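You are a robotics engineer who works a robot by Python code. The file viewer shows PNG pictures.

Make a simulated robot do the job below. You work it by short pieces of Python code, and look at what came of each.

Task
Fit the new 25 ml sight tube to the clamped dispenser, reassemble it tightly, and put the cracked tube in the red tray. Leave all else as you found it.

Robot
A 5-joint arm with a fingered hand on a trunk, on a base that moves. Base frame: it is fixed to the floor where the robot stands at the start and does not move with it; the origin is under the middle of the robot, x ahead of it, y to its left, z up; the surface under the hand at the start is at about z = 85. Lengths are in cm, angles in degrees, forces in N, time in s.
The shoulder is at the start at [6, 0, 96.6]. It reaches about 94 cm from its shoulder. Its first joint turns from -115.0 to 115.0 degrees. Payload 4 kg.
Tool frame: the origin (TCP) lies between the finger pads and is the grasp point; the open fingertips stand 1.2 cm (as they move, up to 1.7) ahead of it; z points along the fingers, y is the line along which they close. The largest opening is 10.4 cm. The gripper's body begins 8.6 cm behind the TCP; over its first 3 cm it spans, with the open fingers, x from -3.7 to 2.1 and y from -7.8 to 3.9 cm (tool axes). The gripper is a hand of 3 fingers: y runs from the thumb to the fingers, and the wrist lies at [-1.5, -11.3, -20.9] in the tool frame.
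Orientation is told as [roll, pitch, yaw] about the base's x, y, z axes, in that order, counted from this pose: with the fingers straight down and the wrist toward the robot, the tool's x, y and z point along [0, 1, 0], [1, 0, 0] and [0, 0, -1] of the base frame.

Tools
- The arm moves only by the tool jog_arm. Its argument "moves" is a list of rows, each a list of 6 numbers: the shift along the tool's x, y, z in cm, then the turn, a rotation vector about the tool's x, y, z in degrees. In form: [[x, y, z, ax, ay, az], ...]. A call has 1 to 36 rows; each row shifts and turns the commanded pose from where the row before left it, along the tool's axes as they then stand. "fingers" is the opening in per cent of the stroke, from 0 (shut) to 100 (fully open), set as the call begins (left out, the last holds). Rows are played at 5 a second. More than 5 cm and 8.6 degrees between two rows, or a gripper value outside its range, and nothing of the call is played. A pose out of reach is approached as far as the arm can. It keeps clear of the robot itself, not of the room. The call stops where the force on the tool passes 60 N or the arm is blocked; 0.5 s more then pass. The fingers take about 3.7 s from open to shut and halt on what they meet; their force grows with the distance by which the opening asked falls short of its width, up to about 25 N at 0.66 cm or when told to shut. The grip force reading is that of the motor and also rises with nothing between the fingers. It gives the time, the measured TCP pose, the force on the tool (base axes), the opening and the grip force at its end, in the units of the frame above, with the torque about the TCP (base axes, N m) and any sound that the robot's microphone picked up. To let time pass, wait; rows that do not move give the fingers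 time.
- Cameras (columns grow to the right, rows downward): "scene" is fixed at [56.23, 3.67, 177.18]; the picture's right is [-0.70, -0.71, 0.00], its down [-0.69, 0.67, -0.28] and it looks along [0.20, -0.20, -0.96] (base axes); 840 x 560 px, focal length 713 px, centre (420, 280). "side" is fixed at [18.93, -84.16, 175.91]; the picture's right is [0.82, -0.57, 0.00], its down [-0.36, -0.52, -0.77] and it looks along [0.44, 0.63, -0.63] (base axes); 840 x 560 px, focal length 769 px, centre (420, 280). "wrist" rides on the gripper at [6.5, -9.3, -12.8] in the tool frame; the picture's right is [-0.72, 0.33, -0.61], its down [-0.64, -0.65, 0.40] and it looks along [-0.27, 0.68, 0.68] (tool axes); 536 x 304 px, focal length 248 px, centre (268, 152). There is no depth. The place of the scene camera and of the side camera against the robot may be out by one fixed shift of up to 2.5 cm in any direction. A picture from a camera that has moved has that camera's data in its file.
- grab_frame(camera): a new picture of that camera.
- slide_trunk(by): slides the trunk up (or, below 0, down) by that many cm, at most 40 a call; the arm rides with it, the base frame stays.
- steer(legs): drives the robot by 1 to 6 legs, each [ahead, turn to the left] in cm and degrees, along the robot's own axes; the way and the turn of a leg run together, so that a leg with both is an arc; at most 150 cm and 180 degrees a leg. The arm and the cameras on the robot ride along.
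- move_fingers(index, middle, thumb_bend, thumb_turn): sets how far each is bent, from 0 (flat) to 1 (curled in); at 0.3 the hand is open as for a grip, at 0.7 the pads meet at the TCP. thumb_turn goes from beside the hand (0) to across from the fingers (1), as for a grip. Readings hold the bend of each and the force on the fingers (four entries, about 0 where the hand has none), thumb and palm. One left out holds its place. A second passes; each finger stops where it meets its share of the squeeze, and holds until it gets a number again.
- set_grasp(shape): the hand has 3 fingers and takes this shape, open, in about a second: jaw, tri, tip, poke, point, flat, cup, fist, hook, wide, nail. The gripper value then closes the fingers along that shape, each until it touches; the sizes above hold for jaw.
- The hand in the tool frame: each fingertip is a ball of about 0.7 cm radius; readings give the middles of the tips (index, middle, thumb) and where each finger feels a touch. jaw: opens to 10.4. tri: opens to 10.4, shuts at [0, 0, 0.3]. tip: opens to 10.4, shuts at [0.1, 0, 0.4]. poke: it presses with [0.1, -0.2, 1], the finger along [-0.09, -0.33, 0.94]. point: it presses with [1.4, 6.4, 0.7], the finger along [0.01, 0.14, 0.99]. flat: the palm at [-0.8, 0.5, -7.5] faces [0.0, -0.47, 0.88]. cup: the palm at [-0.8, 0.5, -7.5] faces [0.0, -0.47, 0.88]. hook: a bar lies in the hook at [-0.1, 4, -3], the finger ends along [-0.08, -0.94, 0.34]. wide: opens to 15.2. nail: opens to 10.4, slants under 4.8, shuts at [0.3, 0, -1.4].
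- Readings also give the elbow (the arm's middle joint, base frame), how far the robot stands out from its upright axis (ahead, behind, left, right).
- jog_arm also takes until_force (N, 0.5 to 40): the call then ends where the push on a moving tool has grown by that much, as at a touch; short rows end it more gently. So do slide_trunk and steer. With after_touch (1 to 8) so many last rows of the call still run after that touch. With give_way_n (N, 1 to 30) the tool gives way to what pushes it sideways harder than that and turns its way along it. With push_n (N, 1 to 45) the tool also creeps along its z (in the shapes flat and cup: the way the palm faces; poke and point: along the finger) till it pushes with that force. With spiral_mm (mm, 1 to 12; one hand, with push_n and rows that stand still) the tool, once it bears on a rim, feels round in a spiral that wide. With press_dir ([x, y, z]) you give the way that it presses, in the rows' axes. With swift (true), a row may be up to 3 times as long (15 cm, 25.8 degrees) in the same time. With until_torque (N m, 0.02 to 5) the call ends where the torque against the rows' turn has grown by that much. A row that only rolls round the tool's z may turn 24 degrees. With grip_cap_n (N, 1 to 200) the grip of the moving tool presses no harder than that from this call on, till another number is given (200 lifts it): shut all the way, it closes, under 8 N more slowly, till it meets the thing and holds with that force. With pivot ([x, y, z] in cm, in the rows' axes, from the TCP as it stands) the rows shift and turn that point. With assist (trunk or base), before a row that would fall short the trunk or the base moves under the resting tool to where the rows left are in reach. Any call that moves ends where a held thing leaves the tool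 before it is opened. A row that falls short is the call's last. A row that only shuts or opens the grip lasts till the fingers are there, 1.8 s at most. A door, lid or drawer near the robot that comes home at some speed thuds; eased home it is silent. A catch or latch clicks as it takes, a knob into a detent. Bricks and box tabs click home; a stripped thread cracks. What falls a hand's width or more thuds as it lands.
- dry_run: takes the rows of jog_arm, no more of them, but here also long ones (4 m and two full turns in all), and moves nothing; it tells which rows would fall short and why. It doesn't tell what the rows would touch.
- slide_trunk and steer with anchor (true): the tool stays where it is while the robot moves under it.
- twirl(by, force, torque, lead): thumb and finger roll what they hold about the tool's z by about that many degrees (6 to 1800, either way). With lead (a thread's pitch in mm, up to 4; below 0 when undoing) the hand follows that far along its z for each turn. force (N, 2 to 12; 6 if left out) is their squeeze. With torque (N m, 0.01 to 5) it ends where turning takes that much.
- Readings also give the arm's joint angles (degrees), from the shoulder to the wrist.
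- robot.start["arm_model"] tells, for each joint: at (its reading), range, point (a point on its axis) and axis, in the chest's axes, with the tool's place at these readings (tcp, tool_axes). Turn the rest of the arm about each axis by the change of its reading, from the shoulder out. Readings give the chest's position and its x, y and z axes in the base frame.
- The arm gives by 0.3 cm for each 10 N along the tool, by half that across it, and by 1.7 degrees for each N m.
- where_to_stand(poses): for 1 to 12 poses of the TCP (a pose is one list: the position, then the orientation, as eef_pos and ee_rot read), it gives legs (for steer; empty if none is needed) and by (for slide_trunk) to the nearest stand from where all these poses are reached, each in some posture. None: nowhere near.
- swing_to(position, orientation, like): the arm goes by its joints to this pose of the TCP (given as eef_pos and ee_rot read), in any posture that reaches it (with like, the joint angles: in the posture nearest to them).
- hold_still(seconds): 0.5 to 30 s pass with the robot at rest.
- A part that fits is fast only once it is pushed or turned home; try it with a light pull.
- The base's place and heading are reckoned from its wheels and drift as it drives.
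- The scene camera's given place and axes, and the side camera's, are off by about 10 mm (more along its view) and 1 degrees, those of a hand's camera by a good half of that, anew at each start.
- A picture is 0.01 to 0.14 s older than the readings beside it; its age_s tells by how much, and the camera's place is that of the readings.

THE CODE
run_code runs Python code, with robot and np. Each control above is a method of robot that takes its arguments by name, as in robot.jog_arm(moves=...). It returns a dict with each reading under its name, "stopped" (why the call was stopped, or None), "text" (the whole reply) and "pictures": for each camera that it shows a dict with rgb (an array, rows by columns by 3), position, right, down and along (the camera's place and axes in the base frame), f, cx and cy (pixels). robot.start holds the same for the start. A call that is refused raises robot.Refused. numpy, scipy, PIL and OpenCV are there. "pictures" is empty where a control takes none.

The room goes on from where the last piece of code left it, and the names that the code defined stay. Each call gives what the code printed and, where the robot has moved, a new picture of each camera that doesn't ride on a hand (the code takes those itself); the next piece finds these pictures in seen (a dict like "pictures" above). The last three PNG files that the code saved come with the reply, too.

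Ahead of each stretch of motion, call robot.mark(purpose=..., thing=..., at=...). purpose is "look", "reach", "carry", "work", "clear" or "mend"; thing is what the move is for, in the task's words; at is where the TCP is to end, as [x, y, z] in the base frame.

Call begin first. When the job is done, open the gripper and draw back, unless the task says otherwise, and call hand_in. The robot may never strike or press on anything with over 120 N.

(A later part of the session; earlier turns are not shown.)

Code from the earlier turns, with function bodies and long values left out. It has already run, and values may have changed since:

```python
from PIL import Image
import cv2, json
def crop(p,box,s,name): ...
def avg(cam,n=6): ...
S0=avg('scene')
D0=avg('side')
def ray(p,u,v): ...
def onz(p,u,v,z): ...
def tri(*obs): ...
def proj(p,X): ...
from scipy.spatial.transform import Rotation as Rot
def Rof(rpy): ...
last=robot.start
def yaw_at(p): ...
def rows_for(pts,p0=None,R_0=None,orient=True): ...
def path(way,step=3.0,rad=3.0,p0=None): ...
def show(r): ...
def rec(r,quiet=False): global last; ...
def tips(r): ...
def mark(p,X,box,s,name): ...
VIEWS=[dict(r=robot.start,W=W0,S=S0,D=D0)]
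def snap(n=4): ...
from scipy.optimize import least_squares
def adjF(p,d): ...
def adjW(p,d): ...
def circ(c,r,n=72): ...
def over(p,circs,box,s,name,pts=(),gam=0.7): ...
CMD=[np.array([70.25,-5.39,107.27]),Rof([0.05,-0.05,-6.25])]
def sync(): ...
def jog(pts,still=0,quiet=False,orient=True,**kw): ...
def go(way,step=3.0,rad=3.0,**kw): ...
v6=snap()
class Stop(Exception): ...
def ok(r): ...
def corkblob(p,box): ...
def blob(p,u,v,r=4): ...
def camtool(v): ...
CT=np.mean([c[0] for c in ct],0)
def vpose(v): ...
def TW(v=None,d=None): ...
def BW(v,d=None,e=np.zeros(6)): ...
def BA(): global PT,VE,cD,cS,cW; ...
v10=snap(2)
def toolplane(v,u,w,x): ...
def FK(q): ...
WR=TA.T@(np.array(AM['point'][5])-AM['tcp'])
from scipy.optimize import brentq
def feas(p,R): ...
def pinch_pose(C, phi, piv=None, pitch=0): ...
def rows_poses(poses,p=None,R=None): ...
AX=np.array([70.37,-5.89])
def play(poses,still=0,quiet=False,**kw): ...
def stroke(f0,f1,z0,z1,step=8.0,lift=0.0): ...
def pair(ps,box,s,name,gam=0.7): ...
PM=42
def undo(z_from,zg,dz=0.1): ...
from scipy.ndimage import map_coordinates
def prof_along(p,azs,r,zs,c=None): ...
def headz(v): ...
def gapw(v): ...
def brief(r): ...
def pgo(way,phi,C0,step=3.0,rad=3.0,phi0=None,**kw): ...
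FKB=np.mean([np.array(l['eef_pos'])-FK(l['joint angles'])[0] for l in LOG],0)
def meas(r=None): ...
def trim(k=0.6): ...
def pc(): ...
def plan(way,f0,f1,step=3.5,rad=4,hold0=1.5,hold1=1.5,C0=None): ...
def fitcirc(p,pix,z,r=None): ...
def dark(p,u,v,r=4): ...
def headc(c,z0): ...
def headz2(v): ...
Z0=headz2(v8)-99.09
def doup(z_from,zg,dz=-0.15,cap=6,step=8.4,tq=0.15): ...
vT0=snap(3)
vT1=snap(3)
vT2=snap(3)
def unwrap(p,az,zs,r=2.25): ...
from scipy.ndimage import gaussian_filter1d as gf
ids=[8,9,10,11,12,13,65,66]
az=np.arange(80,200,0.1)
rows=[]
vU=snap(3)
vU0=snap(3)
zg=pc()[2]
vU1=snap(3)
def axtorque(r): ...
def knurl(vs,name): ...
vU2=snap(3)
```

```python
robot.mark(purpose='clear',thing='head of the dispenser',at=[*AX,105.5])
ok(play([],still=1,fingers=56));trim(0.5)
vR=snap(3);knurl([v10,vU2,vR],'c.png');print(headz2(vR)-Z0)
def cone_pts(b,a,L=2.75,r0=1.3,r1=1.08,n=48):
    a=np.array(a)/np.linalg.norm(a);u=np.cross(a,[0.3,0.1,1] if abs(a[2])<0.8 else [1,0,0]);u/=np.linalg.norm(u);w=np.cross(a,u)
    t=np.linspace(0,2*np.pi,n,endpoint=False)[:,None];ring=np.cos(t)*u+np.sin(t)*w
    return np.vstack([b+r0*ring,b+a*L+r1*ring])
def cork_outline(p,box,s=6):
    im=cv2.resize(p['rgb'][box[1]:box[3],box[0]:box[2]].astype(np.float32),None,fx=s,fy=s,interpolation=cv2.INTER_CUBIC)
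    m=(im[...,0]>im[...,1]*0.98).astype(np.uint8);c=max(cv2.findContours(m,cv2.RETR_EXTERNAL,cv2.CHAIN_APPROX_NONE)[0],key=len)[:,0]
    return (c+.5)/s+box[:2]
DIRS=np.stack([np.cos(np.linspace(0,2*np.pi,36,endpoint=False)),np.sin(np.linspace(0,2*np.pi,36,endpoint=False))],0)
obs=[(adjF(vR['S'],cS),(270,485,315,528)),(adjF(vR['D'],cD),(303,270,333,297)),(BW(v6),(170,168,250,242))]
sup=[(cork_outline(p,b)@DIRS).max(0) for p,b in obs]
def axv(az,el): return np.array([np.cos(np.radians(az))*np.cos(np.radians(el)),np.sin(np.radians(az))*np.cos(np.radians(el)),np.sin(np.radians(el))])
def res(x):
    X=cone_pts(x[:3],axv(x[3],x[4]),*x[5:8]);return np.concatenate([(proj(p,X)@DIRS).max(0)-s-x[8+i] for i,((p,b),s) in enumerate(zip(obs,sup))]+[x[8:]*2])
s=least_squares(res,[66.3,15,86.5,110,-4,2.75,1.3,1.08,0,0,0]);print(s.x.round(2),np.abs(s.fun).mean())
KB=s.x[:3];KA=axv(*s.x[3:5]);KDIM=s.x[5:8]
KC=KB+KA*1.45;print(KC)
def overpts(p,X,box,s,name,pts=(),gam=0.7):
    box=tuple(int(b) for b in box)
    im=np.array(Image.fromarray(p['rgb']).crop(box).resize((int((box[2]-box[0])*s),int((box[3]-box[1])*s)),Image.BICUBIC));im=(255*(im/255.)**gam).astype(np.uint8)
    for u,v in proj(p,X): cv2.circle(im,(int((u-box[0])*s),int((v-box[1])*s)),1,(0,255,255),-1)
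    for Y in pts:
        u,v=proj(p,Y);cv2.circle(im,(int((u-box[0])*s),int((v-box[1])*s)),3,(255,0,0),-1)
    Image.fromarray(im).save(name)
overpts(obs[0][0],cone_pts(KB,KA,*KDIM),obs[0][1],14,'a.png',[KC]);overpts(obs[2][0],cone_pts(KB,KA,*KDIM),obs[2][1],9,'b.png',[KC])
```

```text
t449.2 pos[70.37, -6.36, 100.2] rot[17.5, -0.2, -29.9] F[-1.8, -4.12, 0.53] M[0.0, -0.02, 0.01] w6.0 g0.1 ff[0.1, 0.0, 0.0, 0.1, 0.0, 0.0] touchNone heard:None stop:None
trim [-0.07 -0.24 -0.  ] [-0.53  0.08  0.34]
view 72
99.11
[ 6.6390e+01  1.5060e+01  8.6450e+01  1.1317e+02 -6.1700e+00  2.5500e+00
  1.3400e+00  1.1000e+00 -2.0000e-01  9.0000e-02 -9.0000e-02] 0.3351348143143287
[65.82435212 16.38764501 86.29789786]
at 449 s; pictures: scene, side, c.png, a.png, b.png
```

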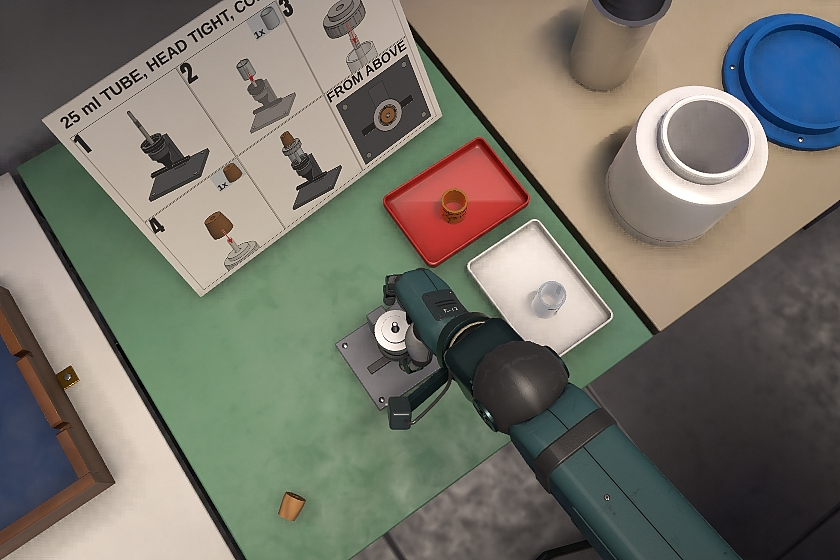

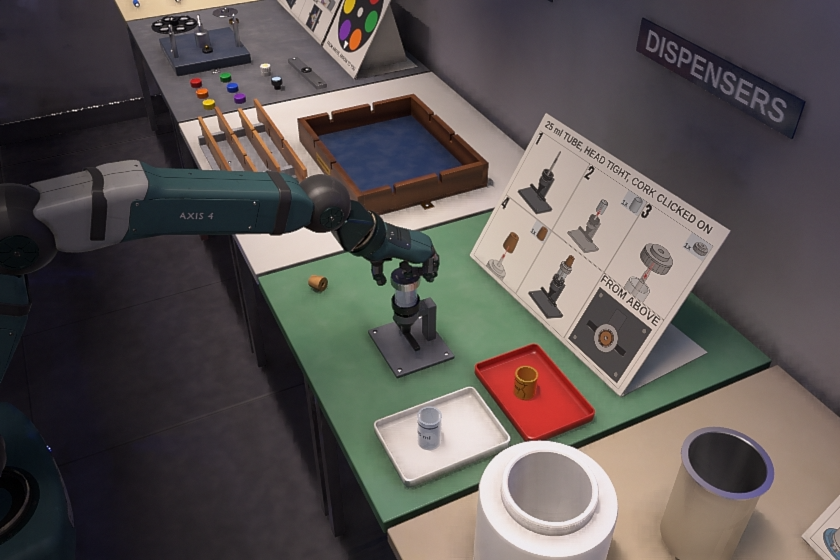

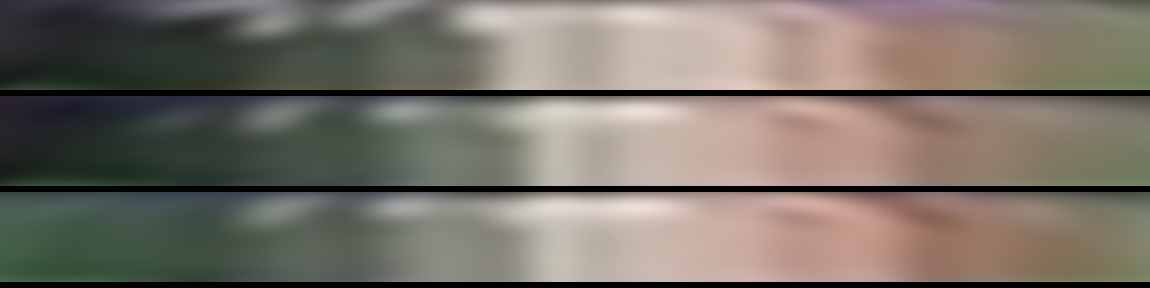

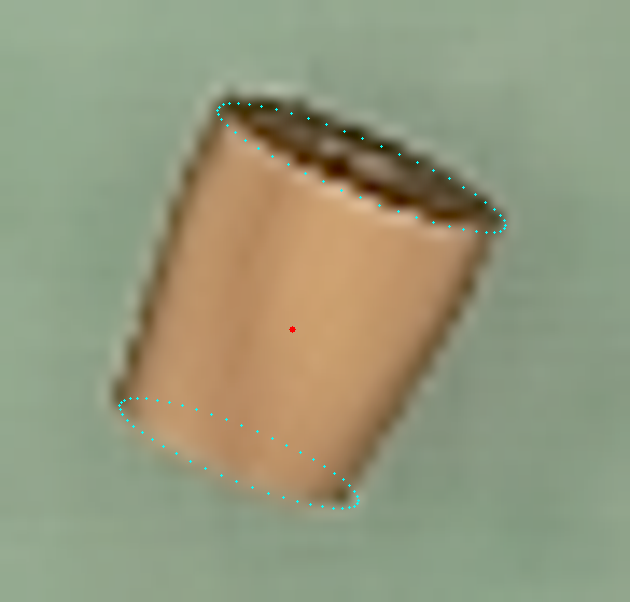

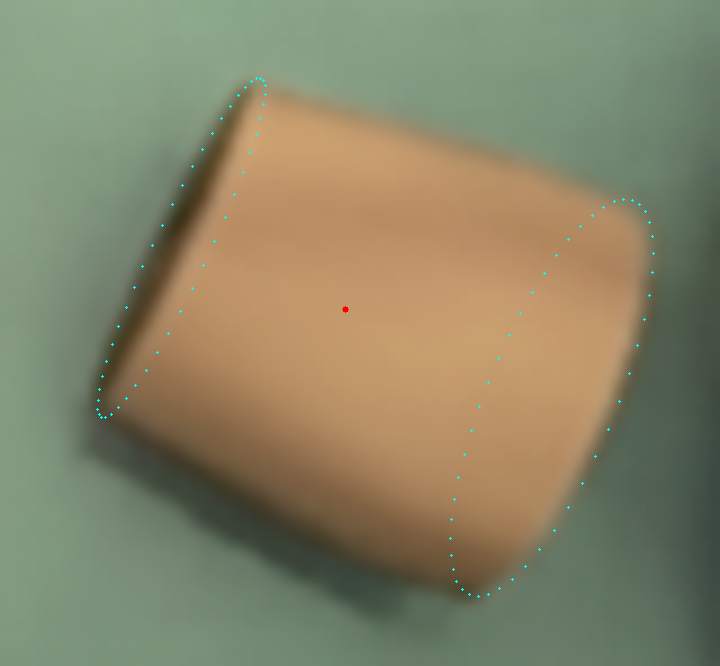

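```python
print(last['ft_force'])
PH=np.linspace(-105,80,371);_R=[pinch_pose([*AX,100],f)[1] for f in PH]
ARC=np.r_[0,np.cumsum([np.degrees(Rot.from_matrix(a.T@b).magnitude()) for a,b in zip(_R,_R[1:])])]
PIV=np.array([0.04,-0.03,0.35])
KC=KB+KA*1.35
f1=brentq(lambda f:pinch_pose(KC,f)[2]-22.7,-20,20);f2=f1-95.5;print(f1,f2)
p1=pinch_pose(KC,f1);p2=pinch_pose([*AX,102.3],f2);p3=pinch_pose([*AX,106.5],f2)
print('wrist',p2[0]+p2[1]@WR,'cam',p2[0]+p2[1]@CT)
mid=[pinch_pose(KC*(1-t)+np.r_[AX,106.5]*t+[0,0,8*np.sin(np.pi*t)],f1+(f2-f1)*t) for t in np.linspace(0.1,1,10)]
print(robot.dry_run(moves=rows_poses([p1]+mid+[p2]))['text'])
robot.mark(purpose='mend',thing='cork',at=[float(x) for x in p1[0]])
c0=pc()
ok(play(plan([[c0[0],c0[1],107],[68.3,5,106.5],[KC[0],KC[1],98],[KC[0],KC[1],89.0]],-17.7,f1,3.5,3,hold0=4),fingers=40));trim()
vk=snap(3)
overpts(BW(vk),cone_pts(KB,KA,*KDIM),(190,140,320,270),8,'b.png',[KC,*tips(last)])
overpts(adjF(vk['D'],cD),cone_pts(KB,KA,*KDIM),(285,230,445,340),7,'a.png',[KC,*tips(last)])
```

```text
[0.0, 0.1, 0.0]
6.223289909383446 -89.27671009061655
wrist [ 46.25784407  -6.11814768 101.01750783] cam [ 54.46631923  -4.07595482 108.91843104]
every row is in reach
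fingertips at the last pose, as now bent (base frame): [[72.1, -9.5, 102.1], [65.6, -8.3, 101.3], [68.5, -3.0, 102.2]]
t452.5 pos[65.59, 16.04, 89.53] rot[-6.3, -0.4, 22.5] F[0.4, 0.5, -0.5] M[-0.02, 0.01, 0.01] w4.02 g0.1 ff[0.0, 0.0, 0.0, 0.0, 0.0, 0.0] touchNone heard:None stop:None
trim [-0.29 -0.24  0.13] [ 0.08 -0.4  -0.2 ]
view 73
at 452 s; pictures: scene, side, b.png, a.png
```

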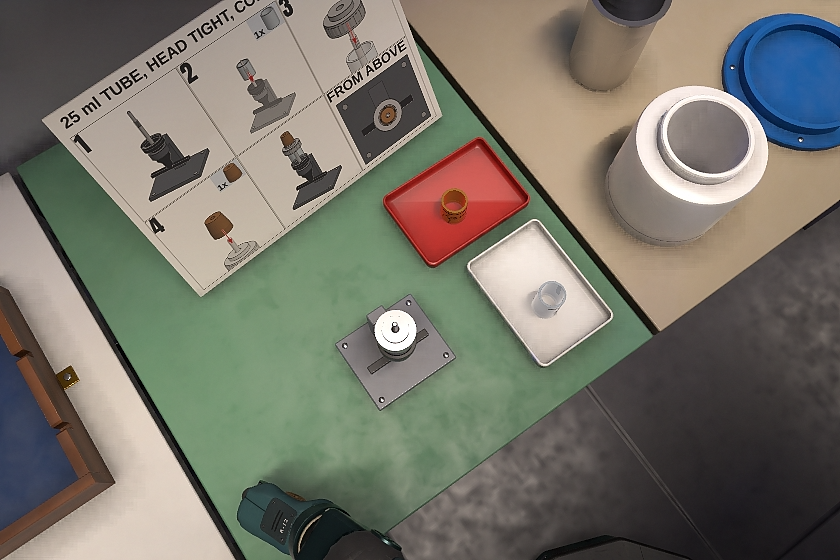

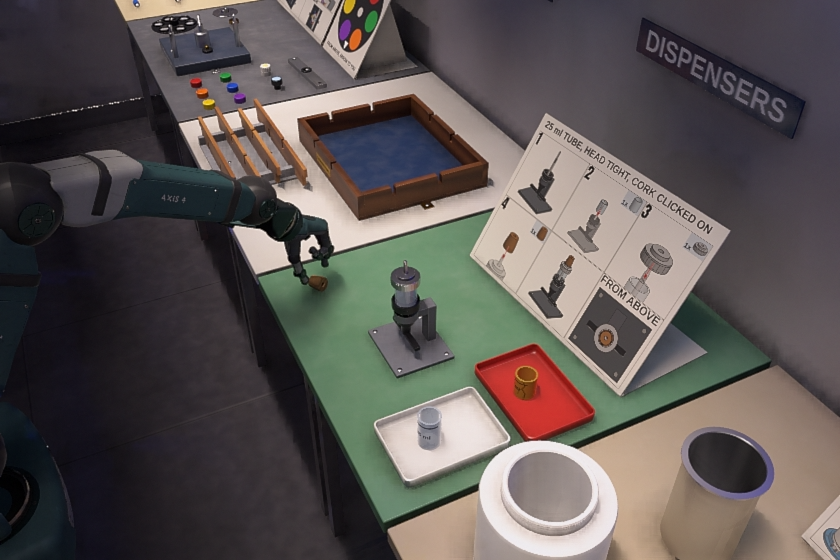

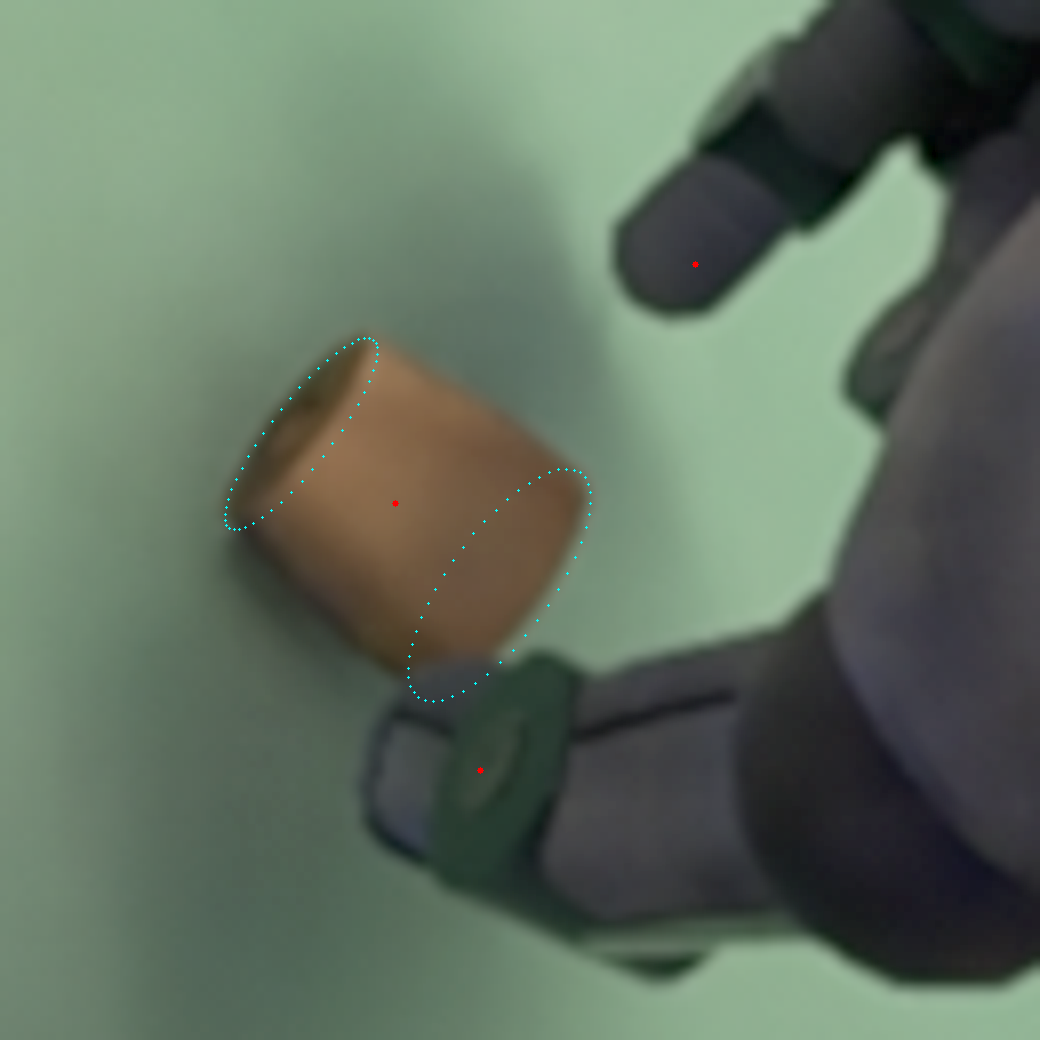

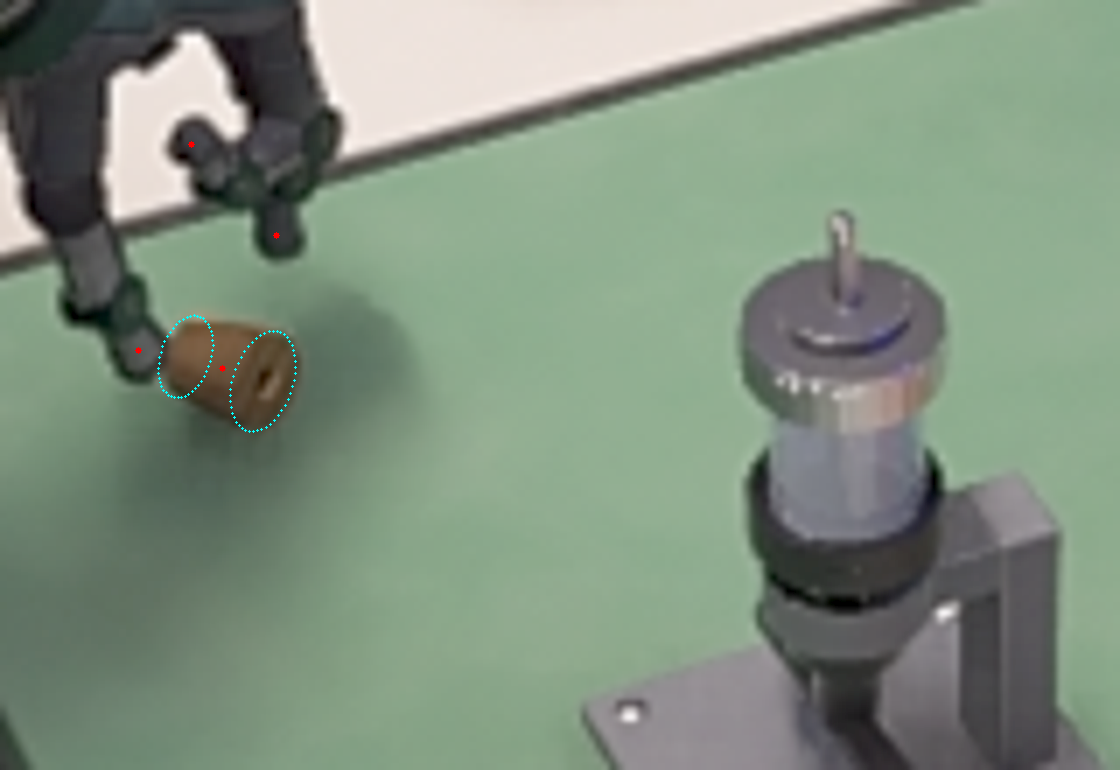

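```python
CMD[0]=(meas()[0]+vpose(vk)[0])/2
ok(play(plan([[KC[0],KC[1],87.8],[KC[0],KC[1],86.33]],f1,f1,1.0,1.0),fingers=33))
vk1=snap(3);p,R=vpose(vk1);p=(p+meas()[0])/2;print('cork centre in tool',R.T@(KC-p),last['fingertips'],p-CMD[0])
overpts(BW(vk1),cone_pts(KB,KA,*KDIM),(190,140,320,270),8,'b.png',[KC,*tips(last)])
overpts(adjF(vk1['D'],cD),cone_pts(KB,KA,*KDIM),(290,250,350,310),14,'a.png',[KC,*tips(last)])
```

```text
t454.0 pos[65.92, 16.35, 86.63] rot[-6.1, -0.3, 22.4] F[0.7, 0.1, 0.6] M[0.02, -0.01, 0.01] w3.48 g0.1 ff[0.0, 0.1, 0.0, 0.1, 0.1, 0.0] touchNone heard:None stop:None
view 74
cork centre in tool [-0.01235034 -0.05161847  0.37566173] [[0.04, 2.32, 0.38], [-0.94, -0.48, -4.74], [0.04, -2.5, 0.29]] [-0.00323995  0.05740727 -0.00109566]
at 454 s; pictures: scene, side, b.png, a.png
```

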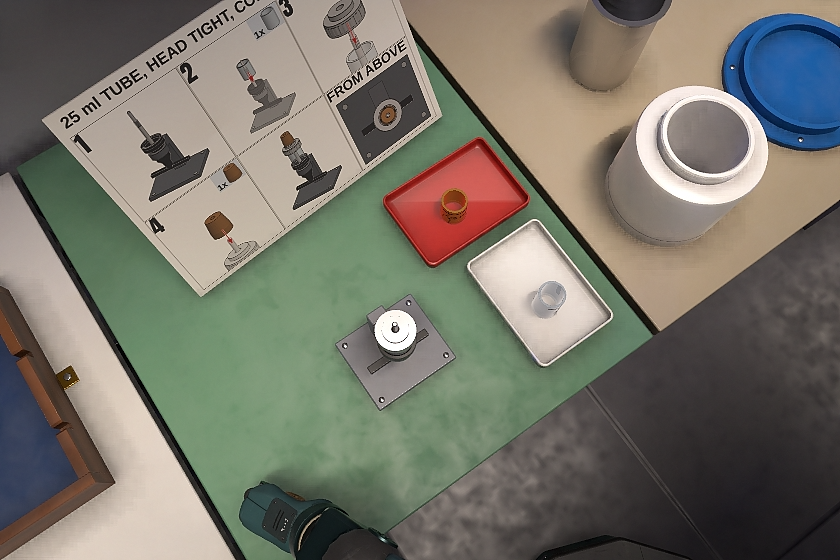

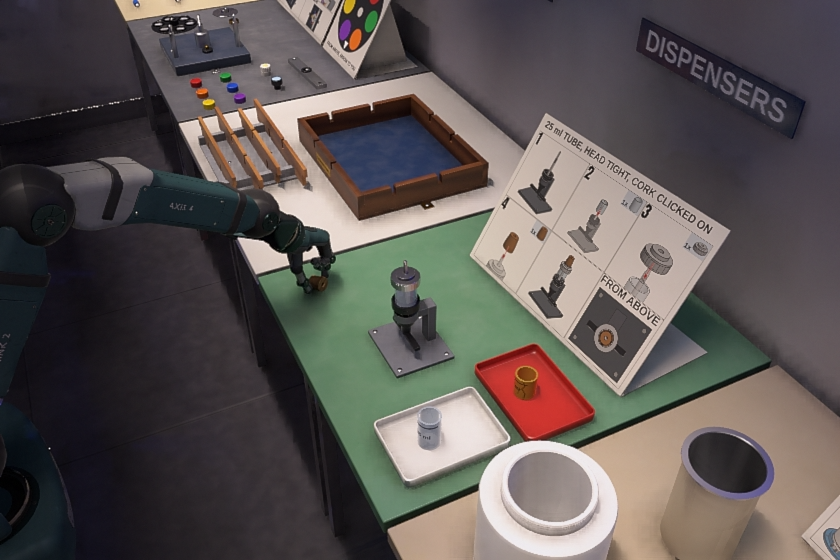

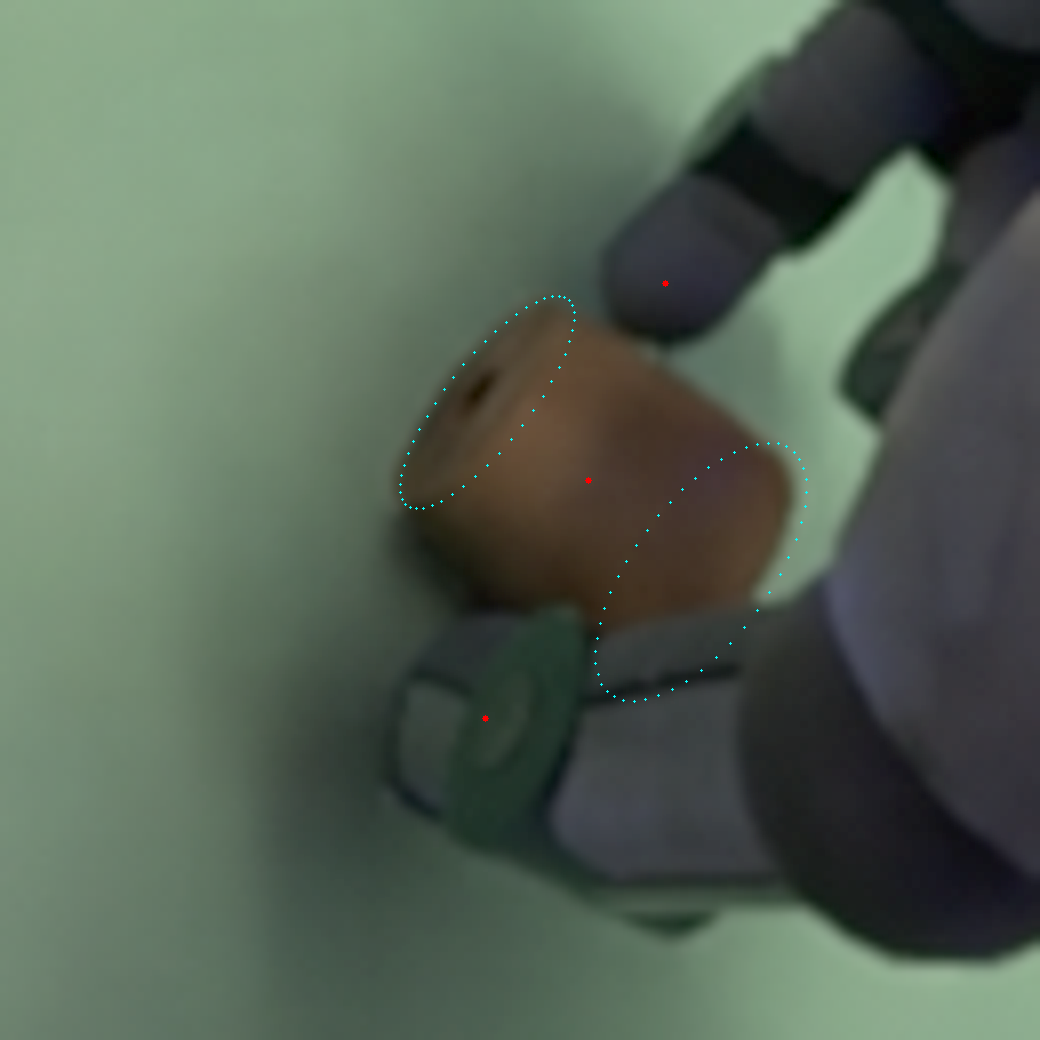

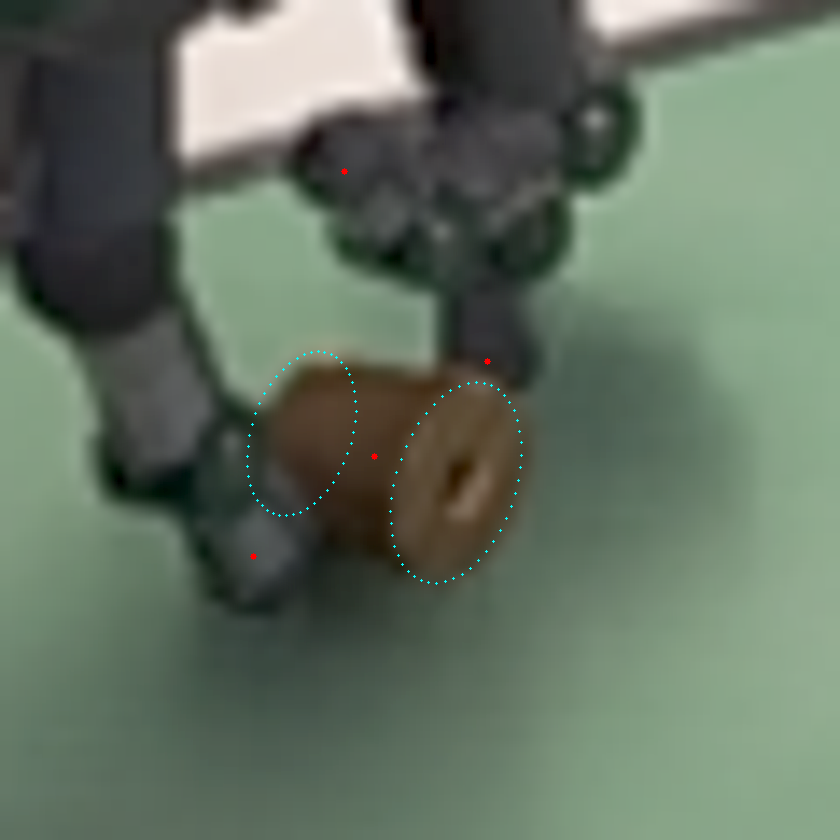

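```python
ok(play([],still=2,fingers=0,grip_cap_n=5));print(last['fingertips'])
vk2=snap(2)
assert 1.7<last['width']<2.7
robot.mark(purpose='carry',thing='cork',at=[float(x) for x in p2[0]])
ok(play(plan([[KC[0],KC[1],89.5]],f1,f1,1.2)));print(last['fingertips'])
vk3=snap(2)
pair([vk2['W'],vk3['W']],(220,150,310,250),7,'b.png');pair([vk2['D'],vk3['D']],(290,240,350,305),10,'a.png')
```

```text
t455.5 pos[65.92, 16.37, 86.63] rot[-6.1, -0.2, 22.5] F[-0.05, 0.03, 0.09] M[-0.01, 0.01, 0.02] w1.87 g4.8 ff[4.5, 0.1, 0.0, 0.0, 4.4, 0.1] touch[[-0.07, 1.03, 0.35], None, [-0.11, -1.2, 0.3]] heard:None stop:None
[[-0.02, 1.54, 0.43], [-0.88, -0.28, -5.16], [0.04, -1.82, 0.35]]
view 75
t456.8 pos[65.98, 16.28, 90.02] rot[-6.1, -0.2, 22.5] F[0.3, 0.1, -0.2] M[0.02, -0.04, -0.02] w2.01 g5.2 ff[4.7, 0.0, 0.0, 0.0, 4.6, 0.0] touch[[-0.1, 1.16, 0.45], None, [-0.12, -1.2, 0.29]] heard:None stop:None
[[-0.02, 1.54, 0.43], [-0.79, -0.15, -5.67], [0.04, -1.82, 0.35]]
view 76
at 457 s; pictures: scene, side, b.png, a.png
```

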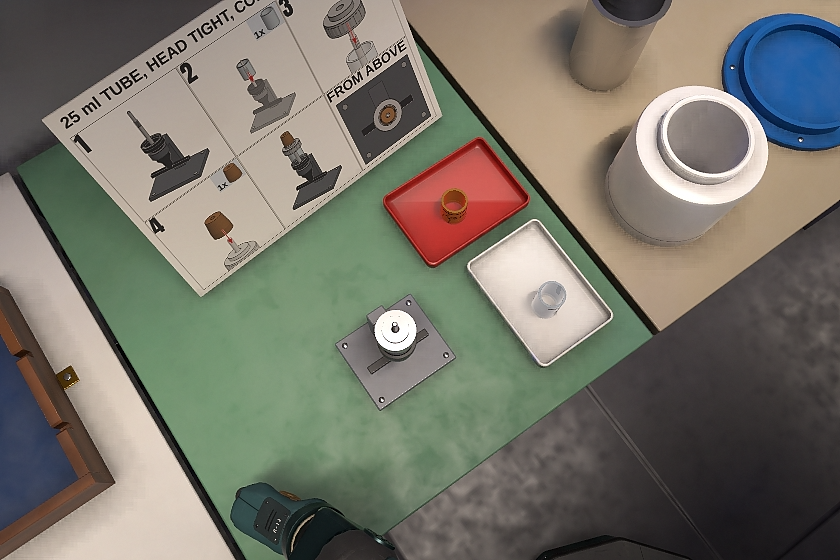

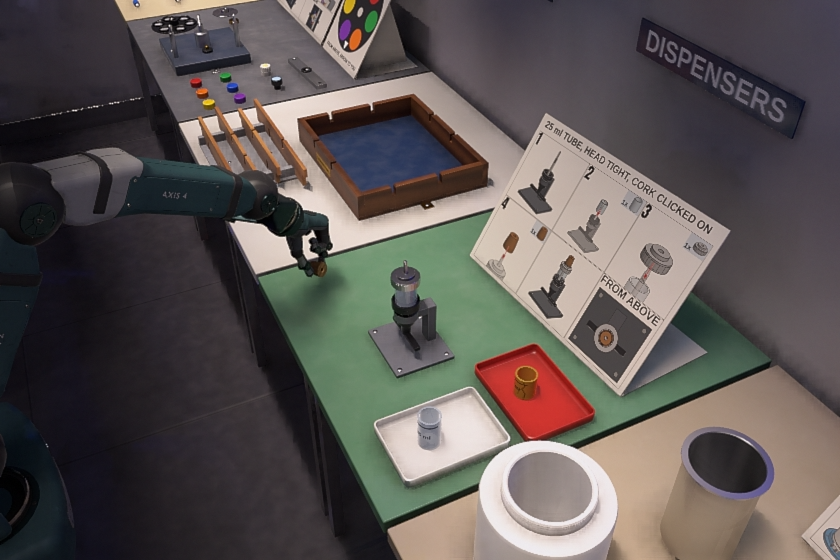

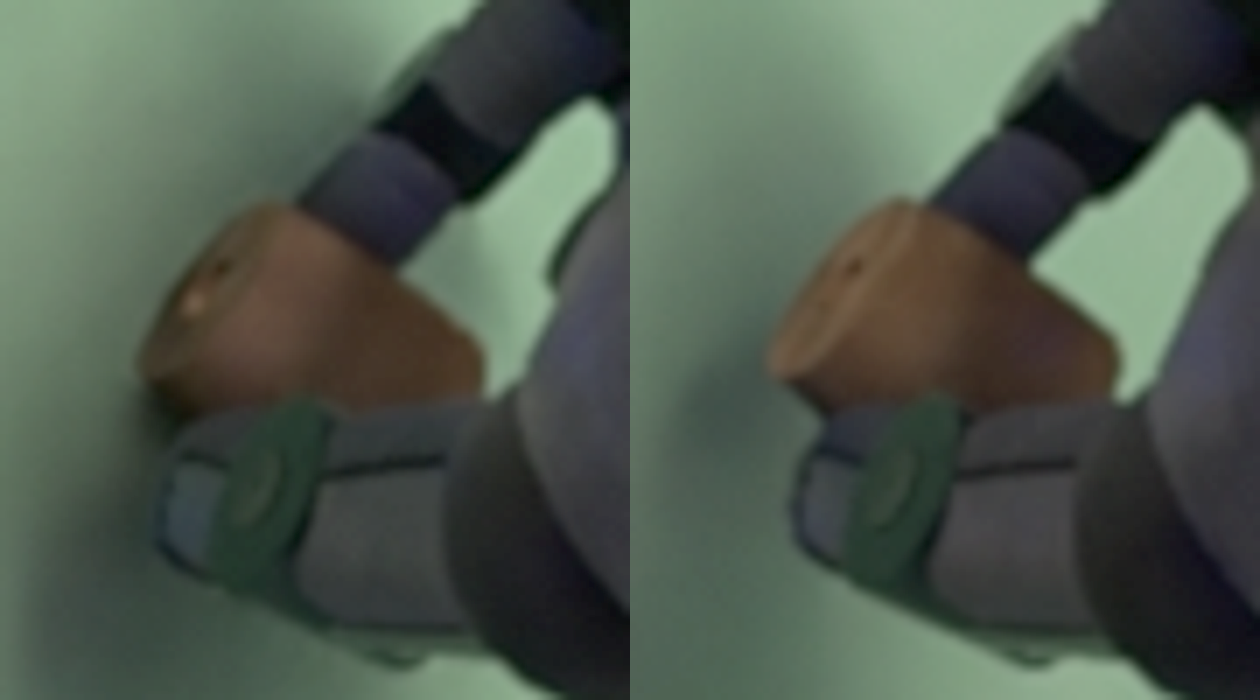

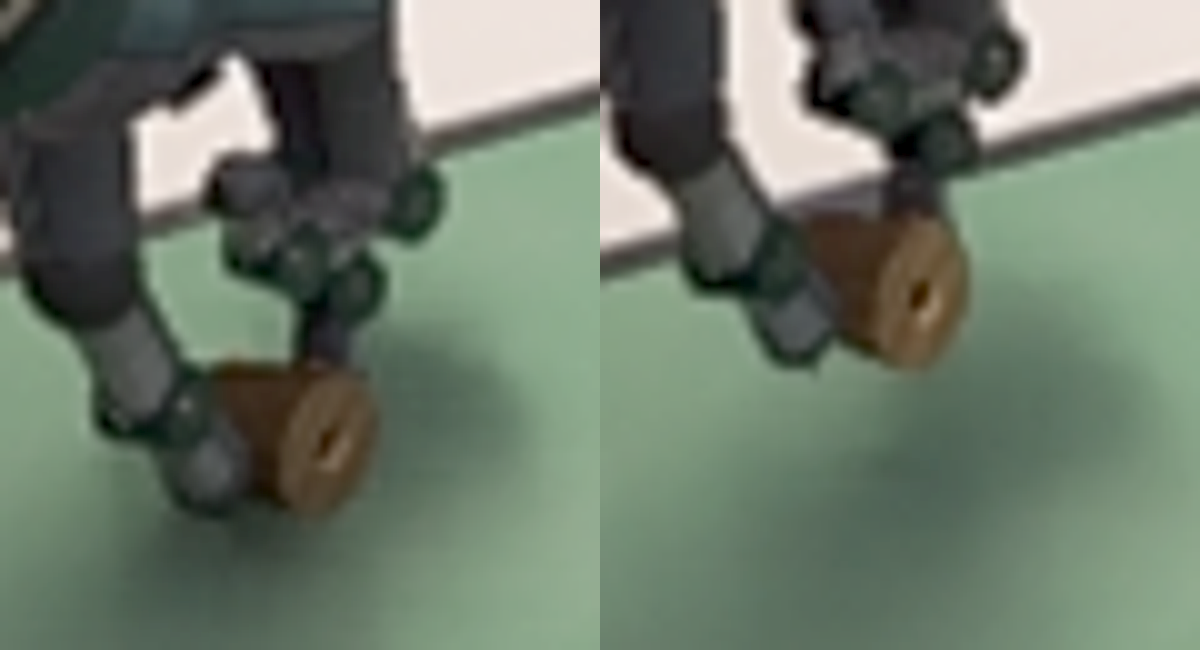

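```python
ps=plan([[66.2,15.5,103],[68.8,3,108.5],[*AX,108],[*AX,105.6]],f1,f2,3.0,3,hold0=0.5,hold1=3)
print(len(ps),min((q[0]+q[1]@WR)[2] for q in ps),robot.dry_run(moves=rows_poses(ps))['text'])
ok(play(ps));trim();print(last['fingertips'],last['joint angles'])
vc=snap(4)
Xc=cone_pts(np.r_[AX,104.25],[0,0,1],*KDIM)
overpts(BW(vc),Xc,(210,140,350,304),7,'b.png',[[*AX,103.25],[*AX,101.1],*tips(last)])
overpts(adjF(vc['D'],cD),Xc,(375,225,435,295),14,'a.png',[[*AX,103.25],*tips(last)])
overpts(adjF(vc['S'],cS),Xc,(360,285,430,355),13,'c.png',[[*AX,103.25],[*AX,106.8],*tips(last)])
```

```text
21 104.3175078331582 every row is in reach
fingertips at the last pose, as now bent (base frame): [[71.5, -7.4, 105.3], [65.3, -8.7, 104.5], [69.8, -4.5, 105.3]]
t461.5 pos[70.35, -6.14, 105.27] rot[89.4, 0.8, -61.7] F[-0.5, 1.1, -0.7] M[-0.04, 0.0, -0.03] w2.01 g4.9 ff[4.7, 0.0, 0.1, 0.0, 4.6, 0.1] touch[[0.04, 1.23, 0.41], None, [-0.16, -1.25, 0.32]] heard:None stop:None
trim [ 0.29 -0.07 -0.31] [ 0.76  0.27 -0.23]
[[-0.02, 1.54, 0.43], [-0.79, -0.15, -5.67], [0.04, -1.82, 0.35]] [8.6, 18.3, 0.0, 118.9, 0.0, -46.1, 90.2]
view 77
at 461 s; pictures: scene, side, b.png, a.png, c.png
```

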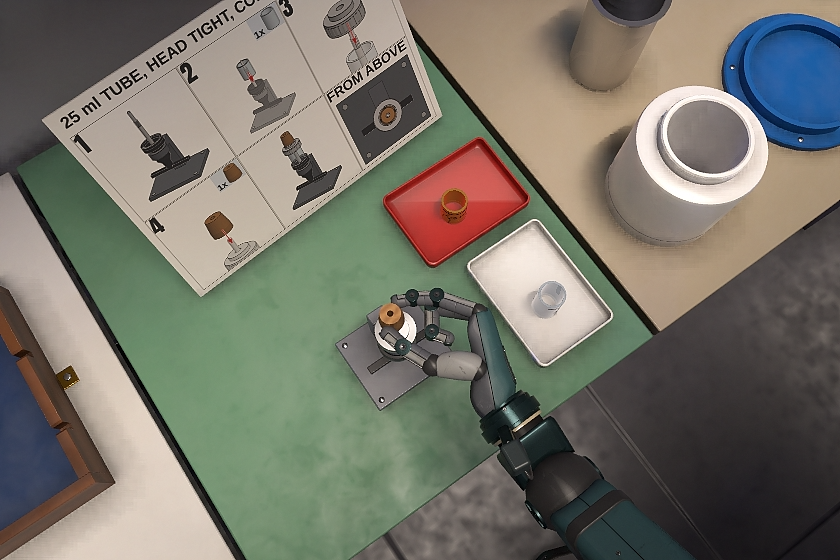

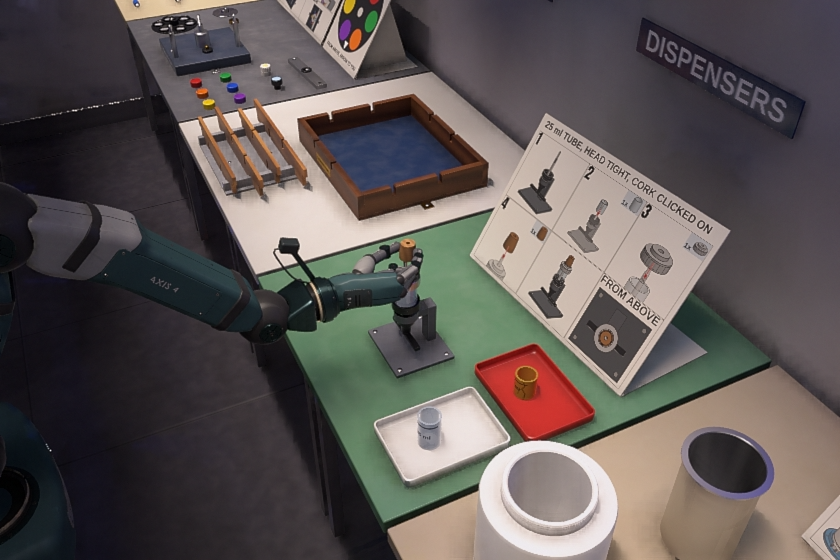

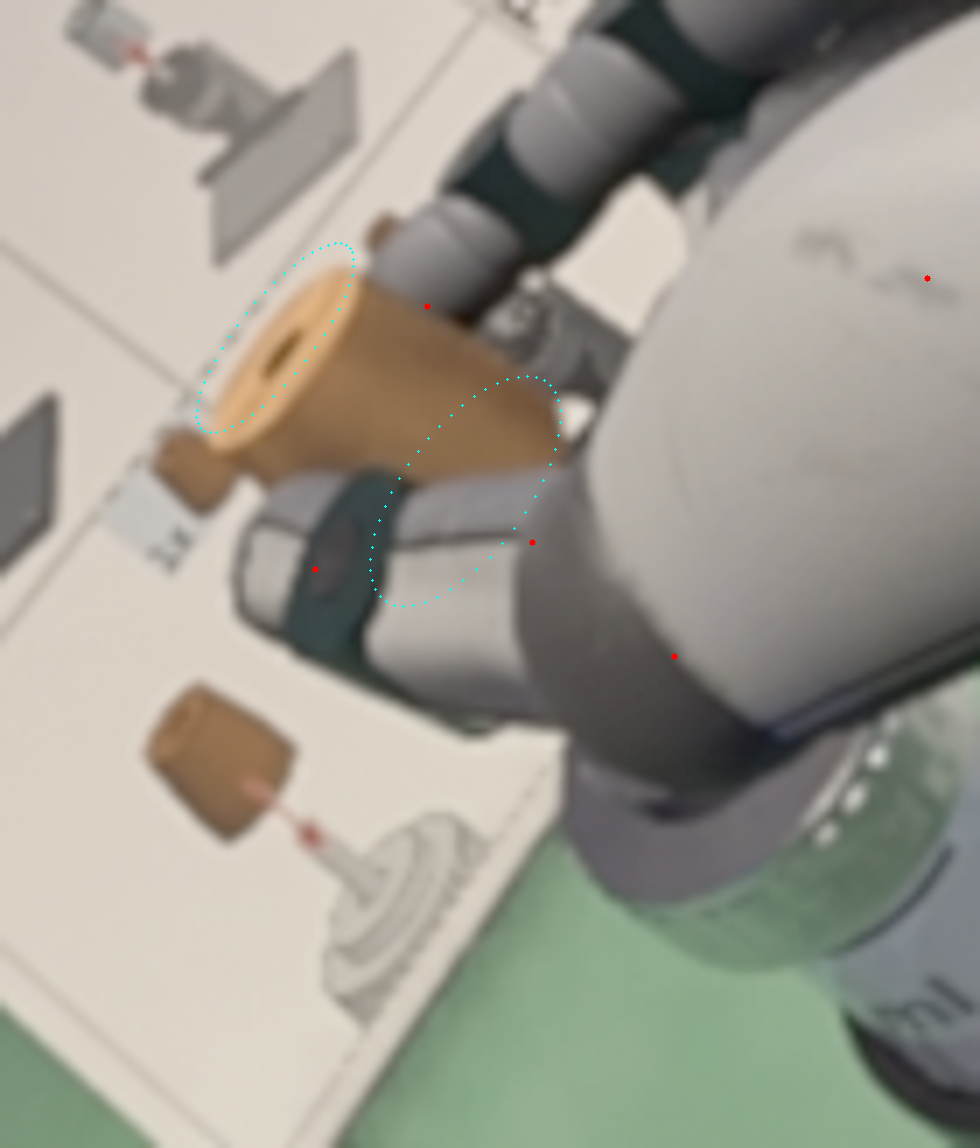

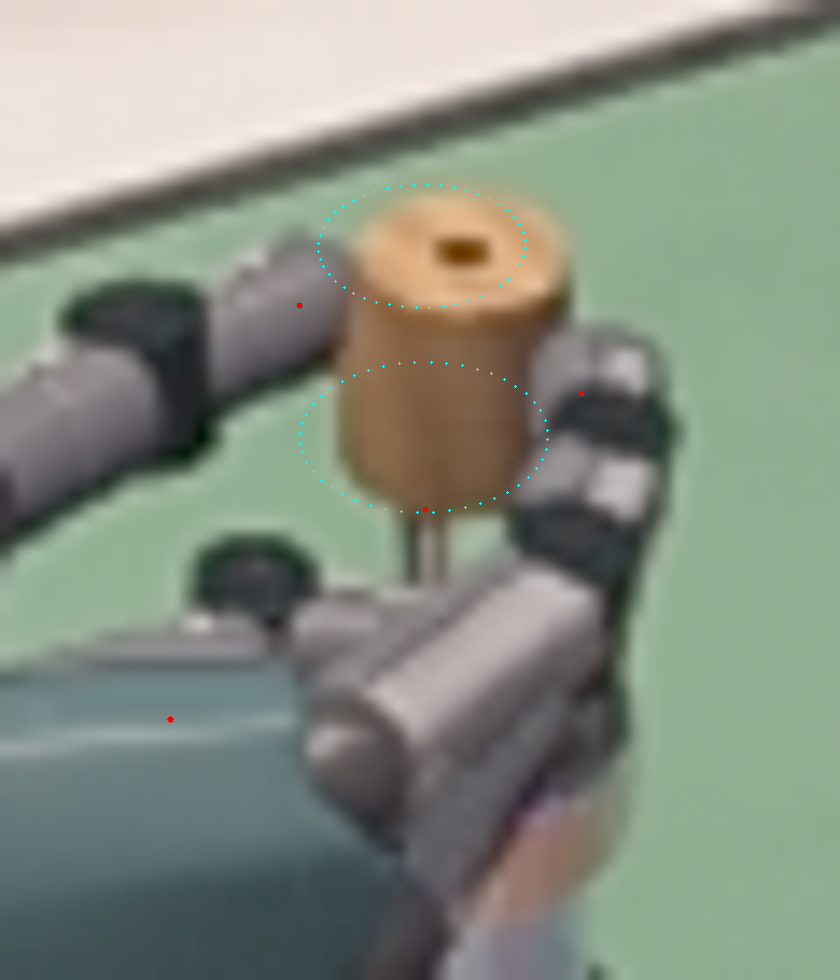

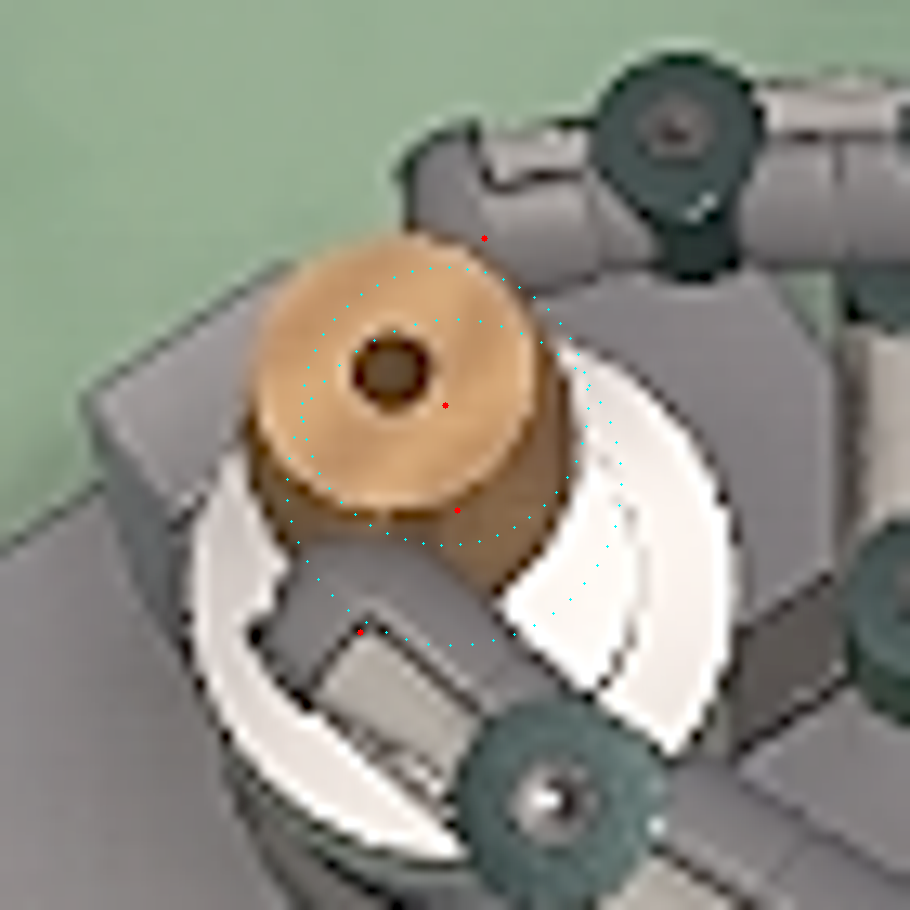

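```python
Sc,Dc=adjF(S0,cS),adjF(D0,cD)
rod,e=tri((Sc,394.8,323.9),(Dc,360+499/11,245+180/11));print('rod',rod,e)
top,e=tri((Sc,360+391/13,285+372/13),(Dc,375+461/14,225+251/14));print('top',top,e, tri((Sc,360+391/13,285+372/13),(BW(vc),210+284/7,140+353/7)))
ps_=np.array([(248,450),(255,500),(283,550),(500,595),(550,545),(578,480),(575,410)])/13+[360,285]
pd_=np.array([(340,440),(350,475),(385,503),(440,516),(500,513)])/14+[375,225]
for z in (103.9,104.0,104.1): print(z,fitcirc(Sc,ps_,z,1.32),fitcirc(Dc,pd_,z,1.32))
print(CMD[0],pc(),meas()[0],vpose(vc)[0],FK(last['joint angles'])[0]+FKB)
```

```text
rod [ 70.41  -5.88 103.25] [np.float64(0.02), np.float64(0.02)]
top [ 70.92  -5.82 106.46] [np.float64(0.0), np.float64(0.0)] (array([ 70.93,  -5.86, 106.41]), [np.float64(0.03), np.float64(0.03)])
103.9 (array([70.81, -5.87,  1.7 ]), np.float64(0.02)) (array([70.89, -5.82,  1.7 ]), np.float64(0.02))
104.0 (array([70.79, -5.85,  1.7 ]), np.float64(0.02)) (array([70.82, -5.93,  1.7 ]), np.float64(0.02))
104.1 (array([70.78, -5.84,  1.7 ]), np.float64(0.02)) (array([70.75, -6.04,  1.7 ]), np.float64(0.02))
[ 70.25296915  -6.12341282 105.37948137] [ 70.54712586  -5.93065562 105.41576483] [ 70.3706713   -6.1498487  105.25618802] [ 70.38574189  -6.11719534 105.3130893 ] [ 70.40167826  -6.16462174 105.23547006]
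at 461 s; pictures: none, as the robot has not moved
```

```python
sync();CMD[0]=np.array([70.385,-6.14,105.27])
lat=np.array([np.sin(np.radians(8.6)),np.cos(np.radians(8.6)),0])
def rel(d,rv=(0,0,0),c=None):
    Q=Rot.from_rotvec(rv,degrees=True).as_matrix();c=CMD[0] if c is None else np.array(c)
    return (c+Q@(CMD[0]-c)+np.array(d,float),Q@CMD[1])
bot=np.array([70.83,-5.86,103.9])
ok(play([rel(np.array([-0.42,-0.02,-0.3])*t,-1.8*lat*t,bot) for t in (0.5,1)]))
vc2=snap(4)
ts=dark(vc2['S'],*proj(Sc,[70.41,-5.88,106.15]),5);td=dark(vc2['D'],*proj(Dc,[70.41,-5.88,106.15]),3)
print(tri((Sc,*ts),(Dc,*td)))
Xc=cone_pts(np.r_[rod[:2],103.6],[0,0,1],*KDIM)
overpts(adjF(vc2['D'],cD),Xc,(375,225,435,295),14,'a.png',[rod])
overpts(adjF(vc2['S'],cS),Xc,(360,285,430,355),13,'c.png',[rod,[*rod[:2],106.15]])
```

```text
t462.2 pos[70.04, -6.21, 105.04] rot[90.8, -0.4, -61.8] F[0.8, -0.2, 0.0] M[-0.01, 0.0, 0.03] w2.01 g5.2 ff[4.7, 0.0, 0.1, 0.0, 4.6, 0.0] touch[[0.04, 1.15, 0.44], None, [-0.09, -1.14, 0.27]] heard:None stop:None
view 78
(array([ 70.41,  -5.91, 106.24]), [np.float64(0.0), np.float64(0.0)])
at 462 s; pictures: scene, side, a.png, c.png
```

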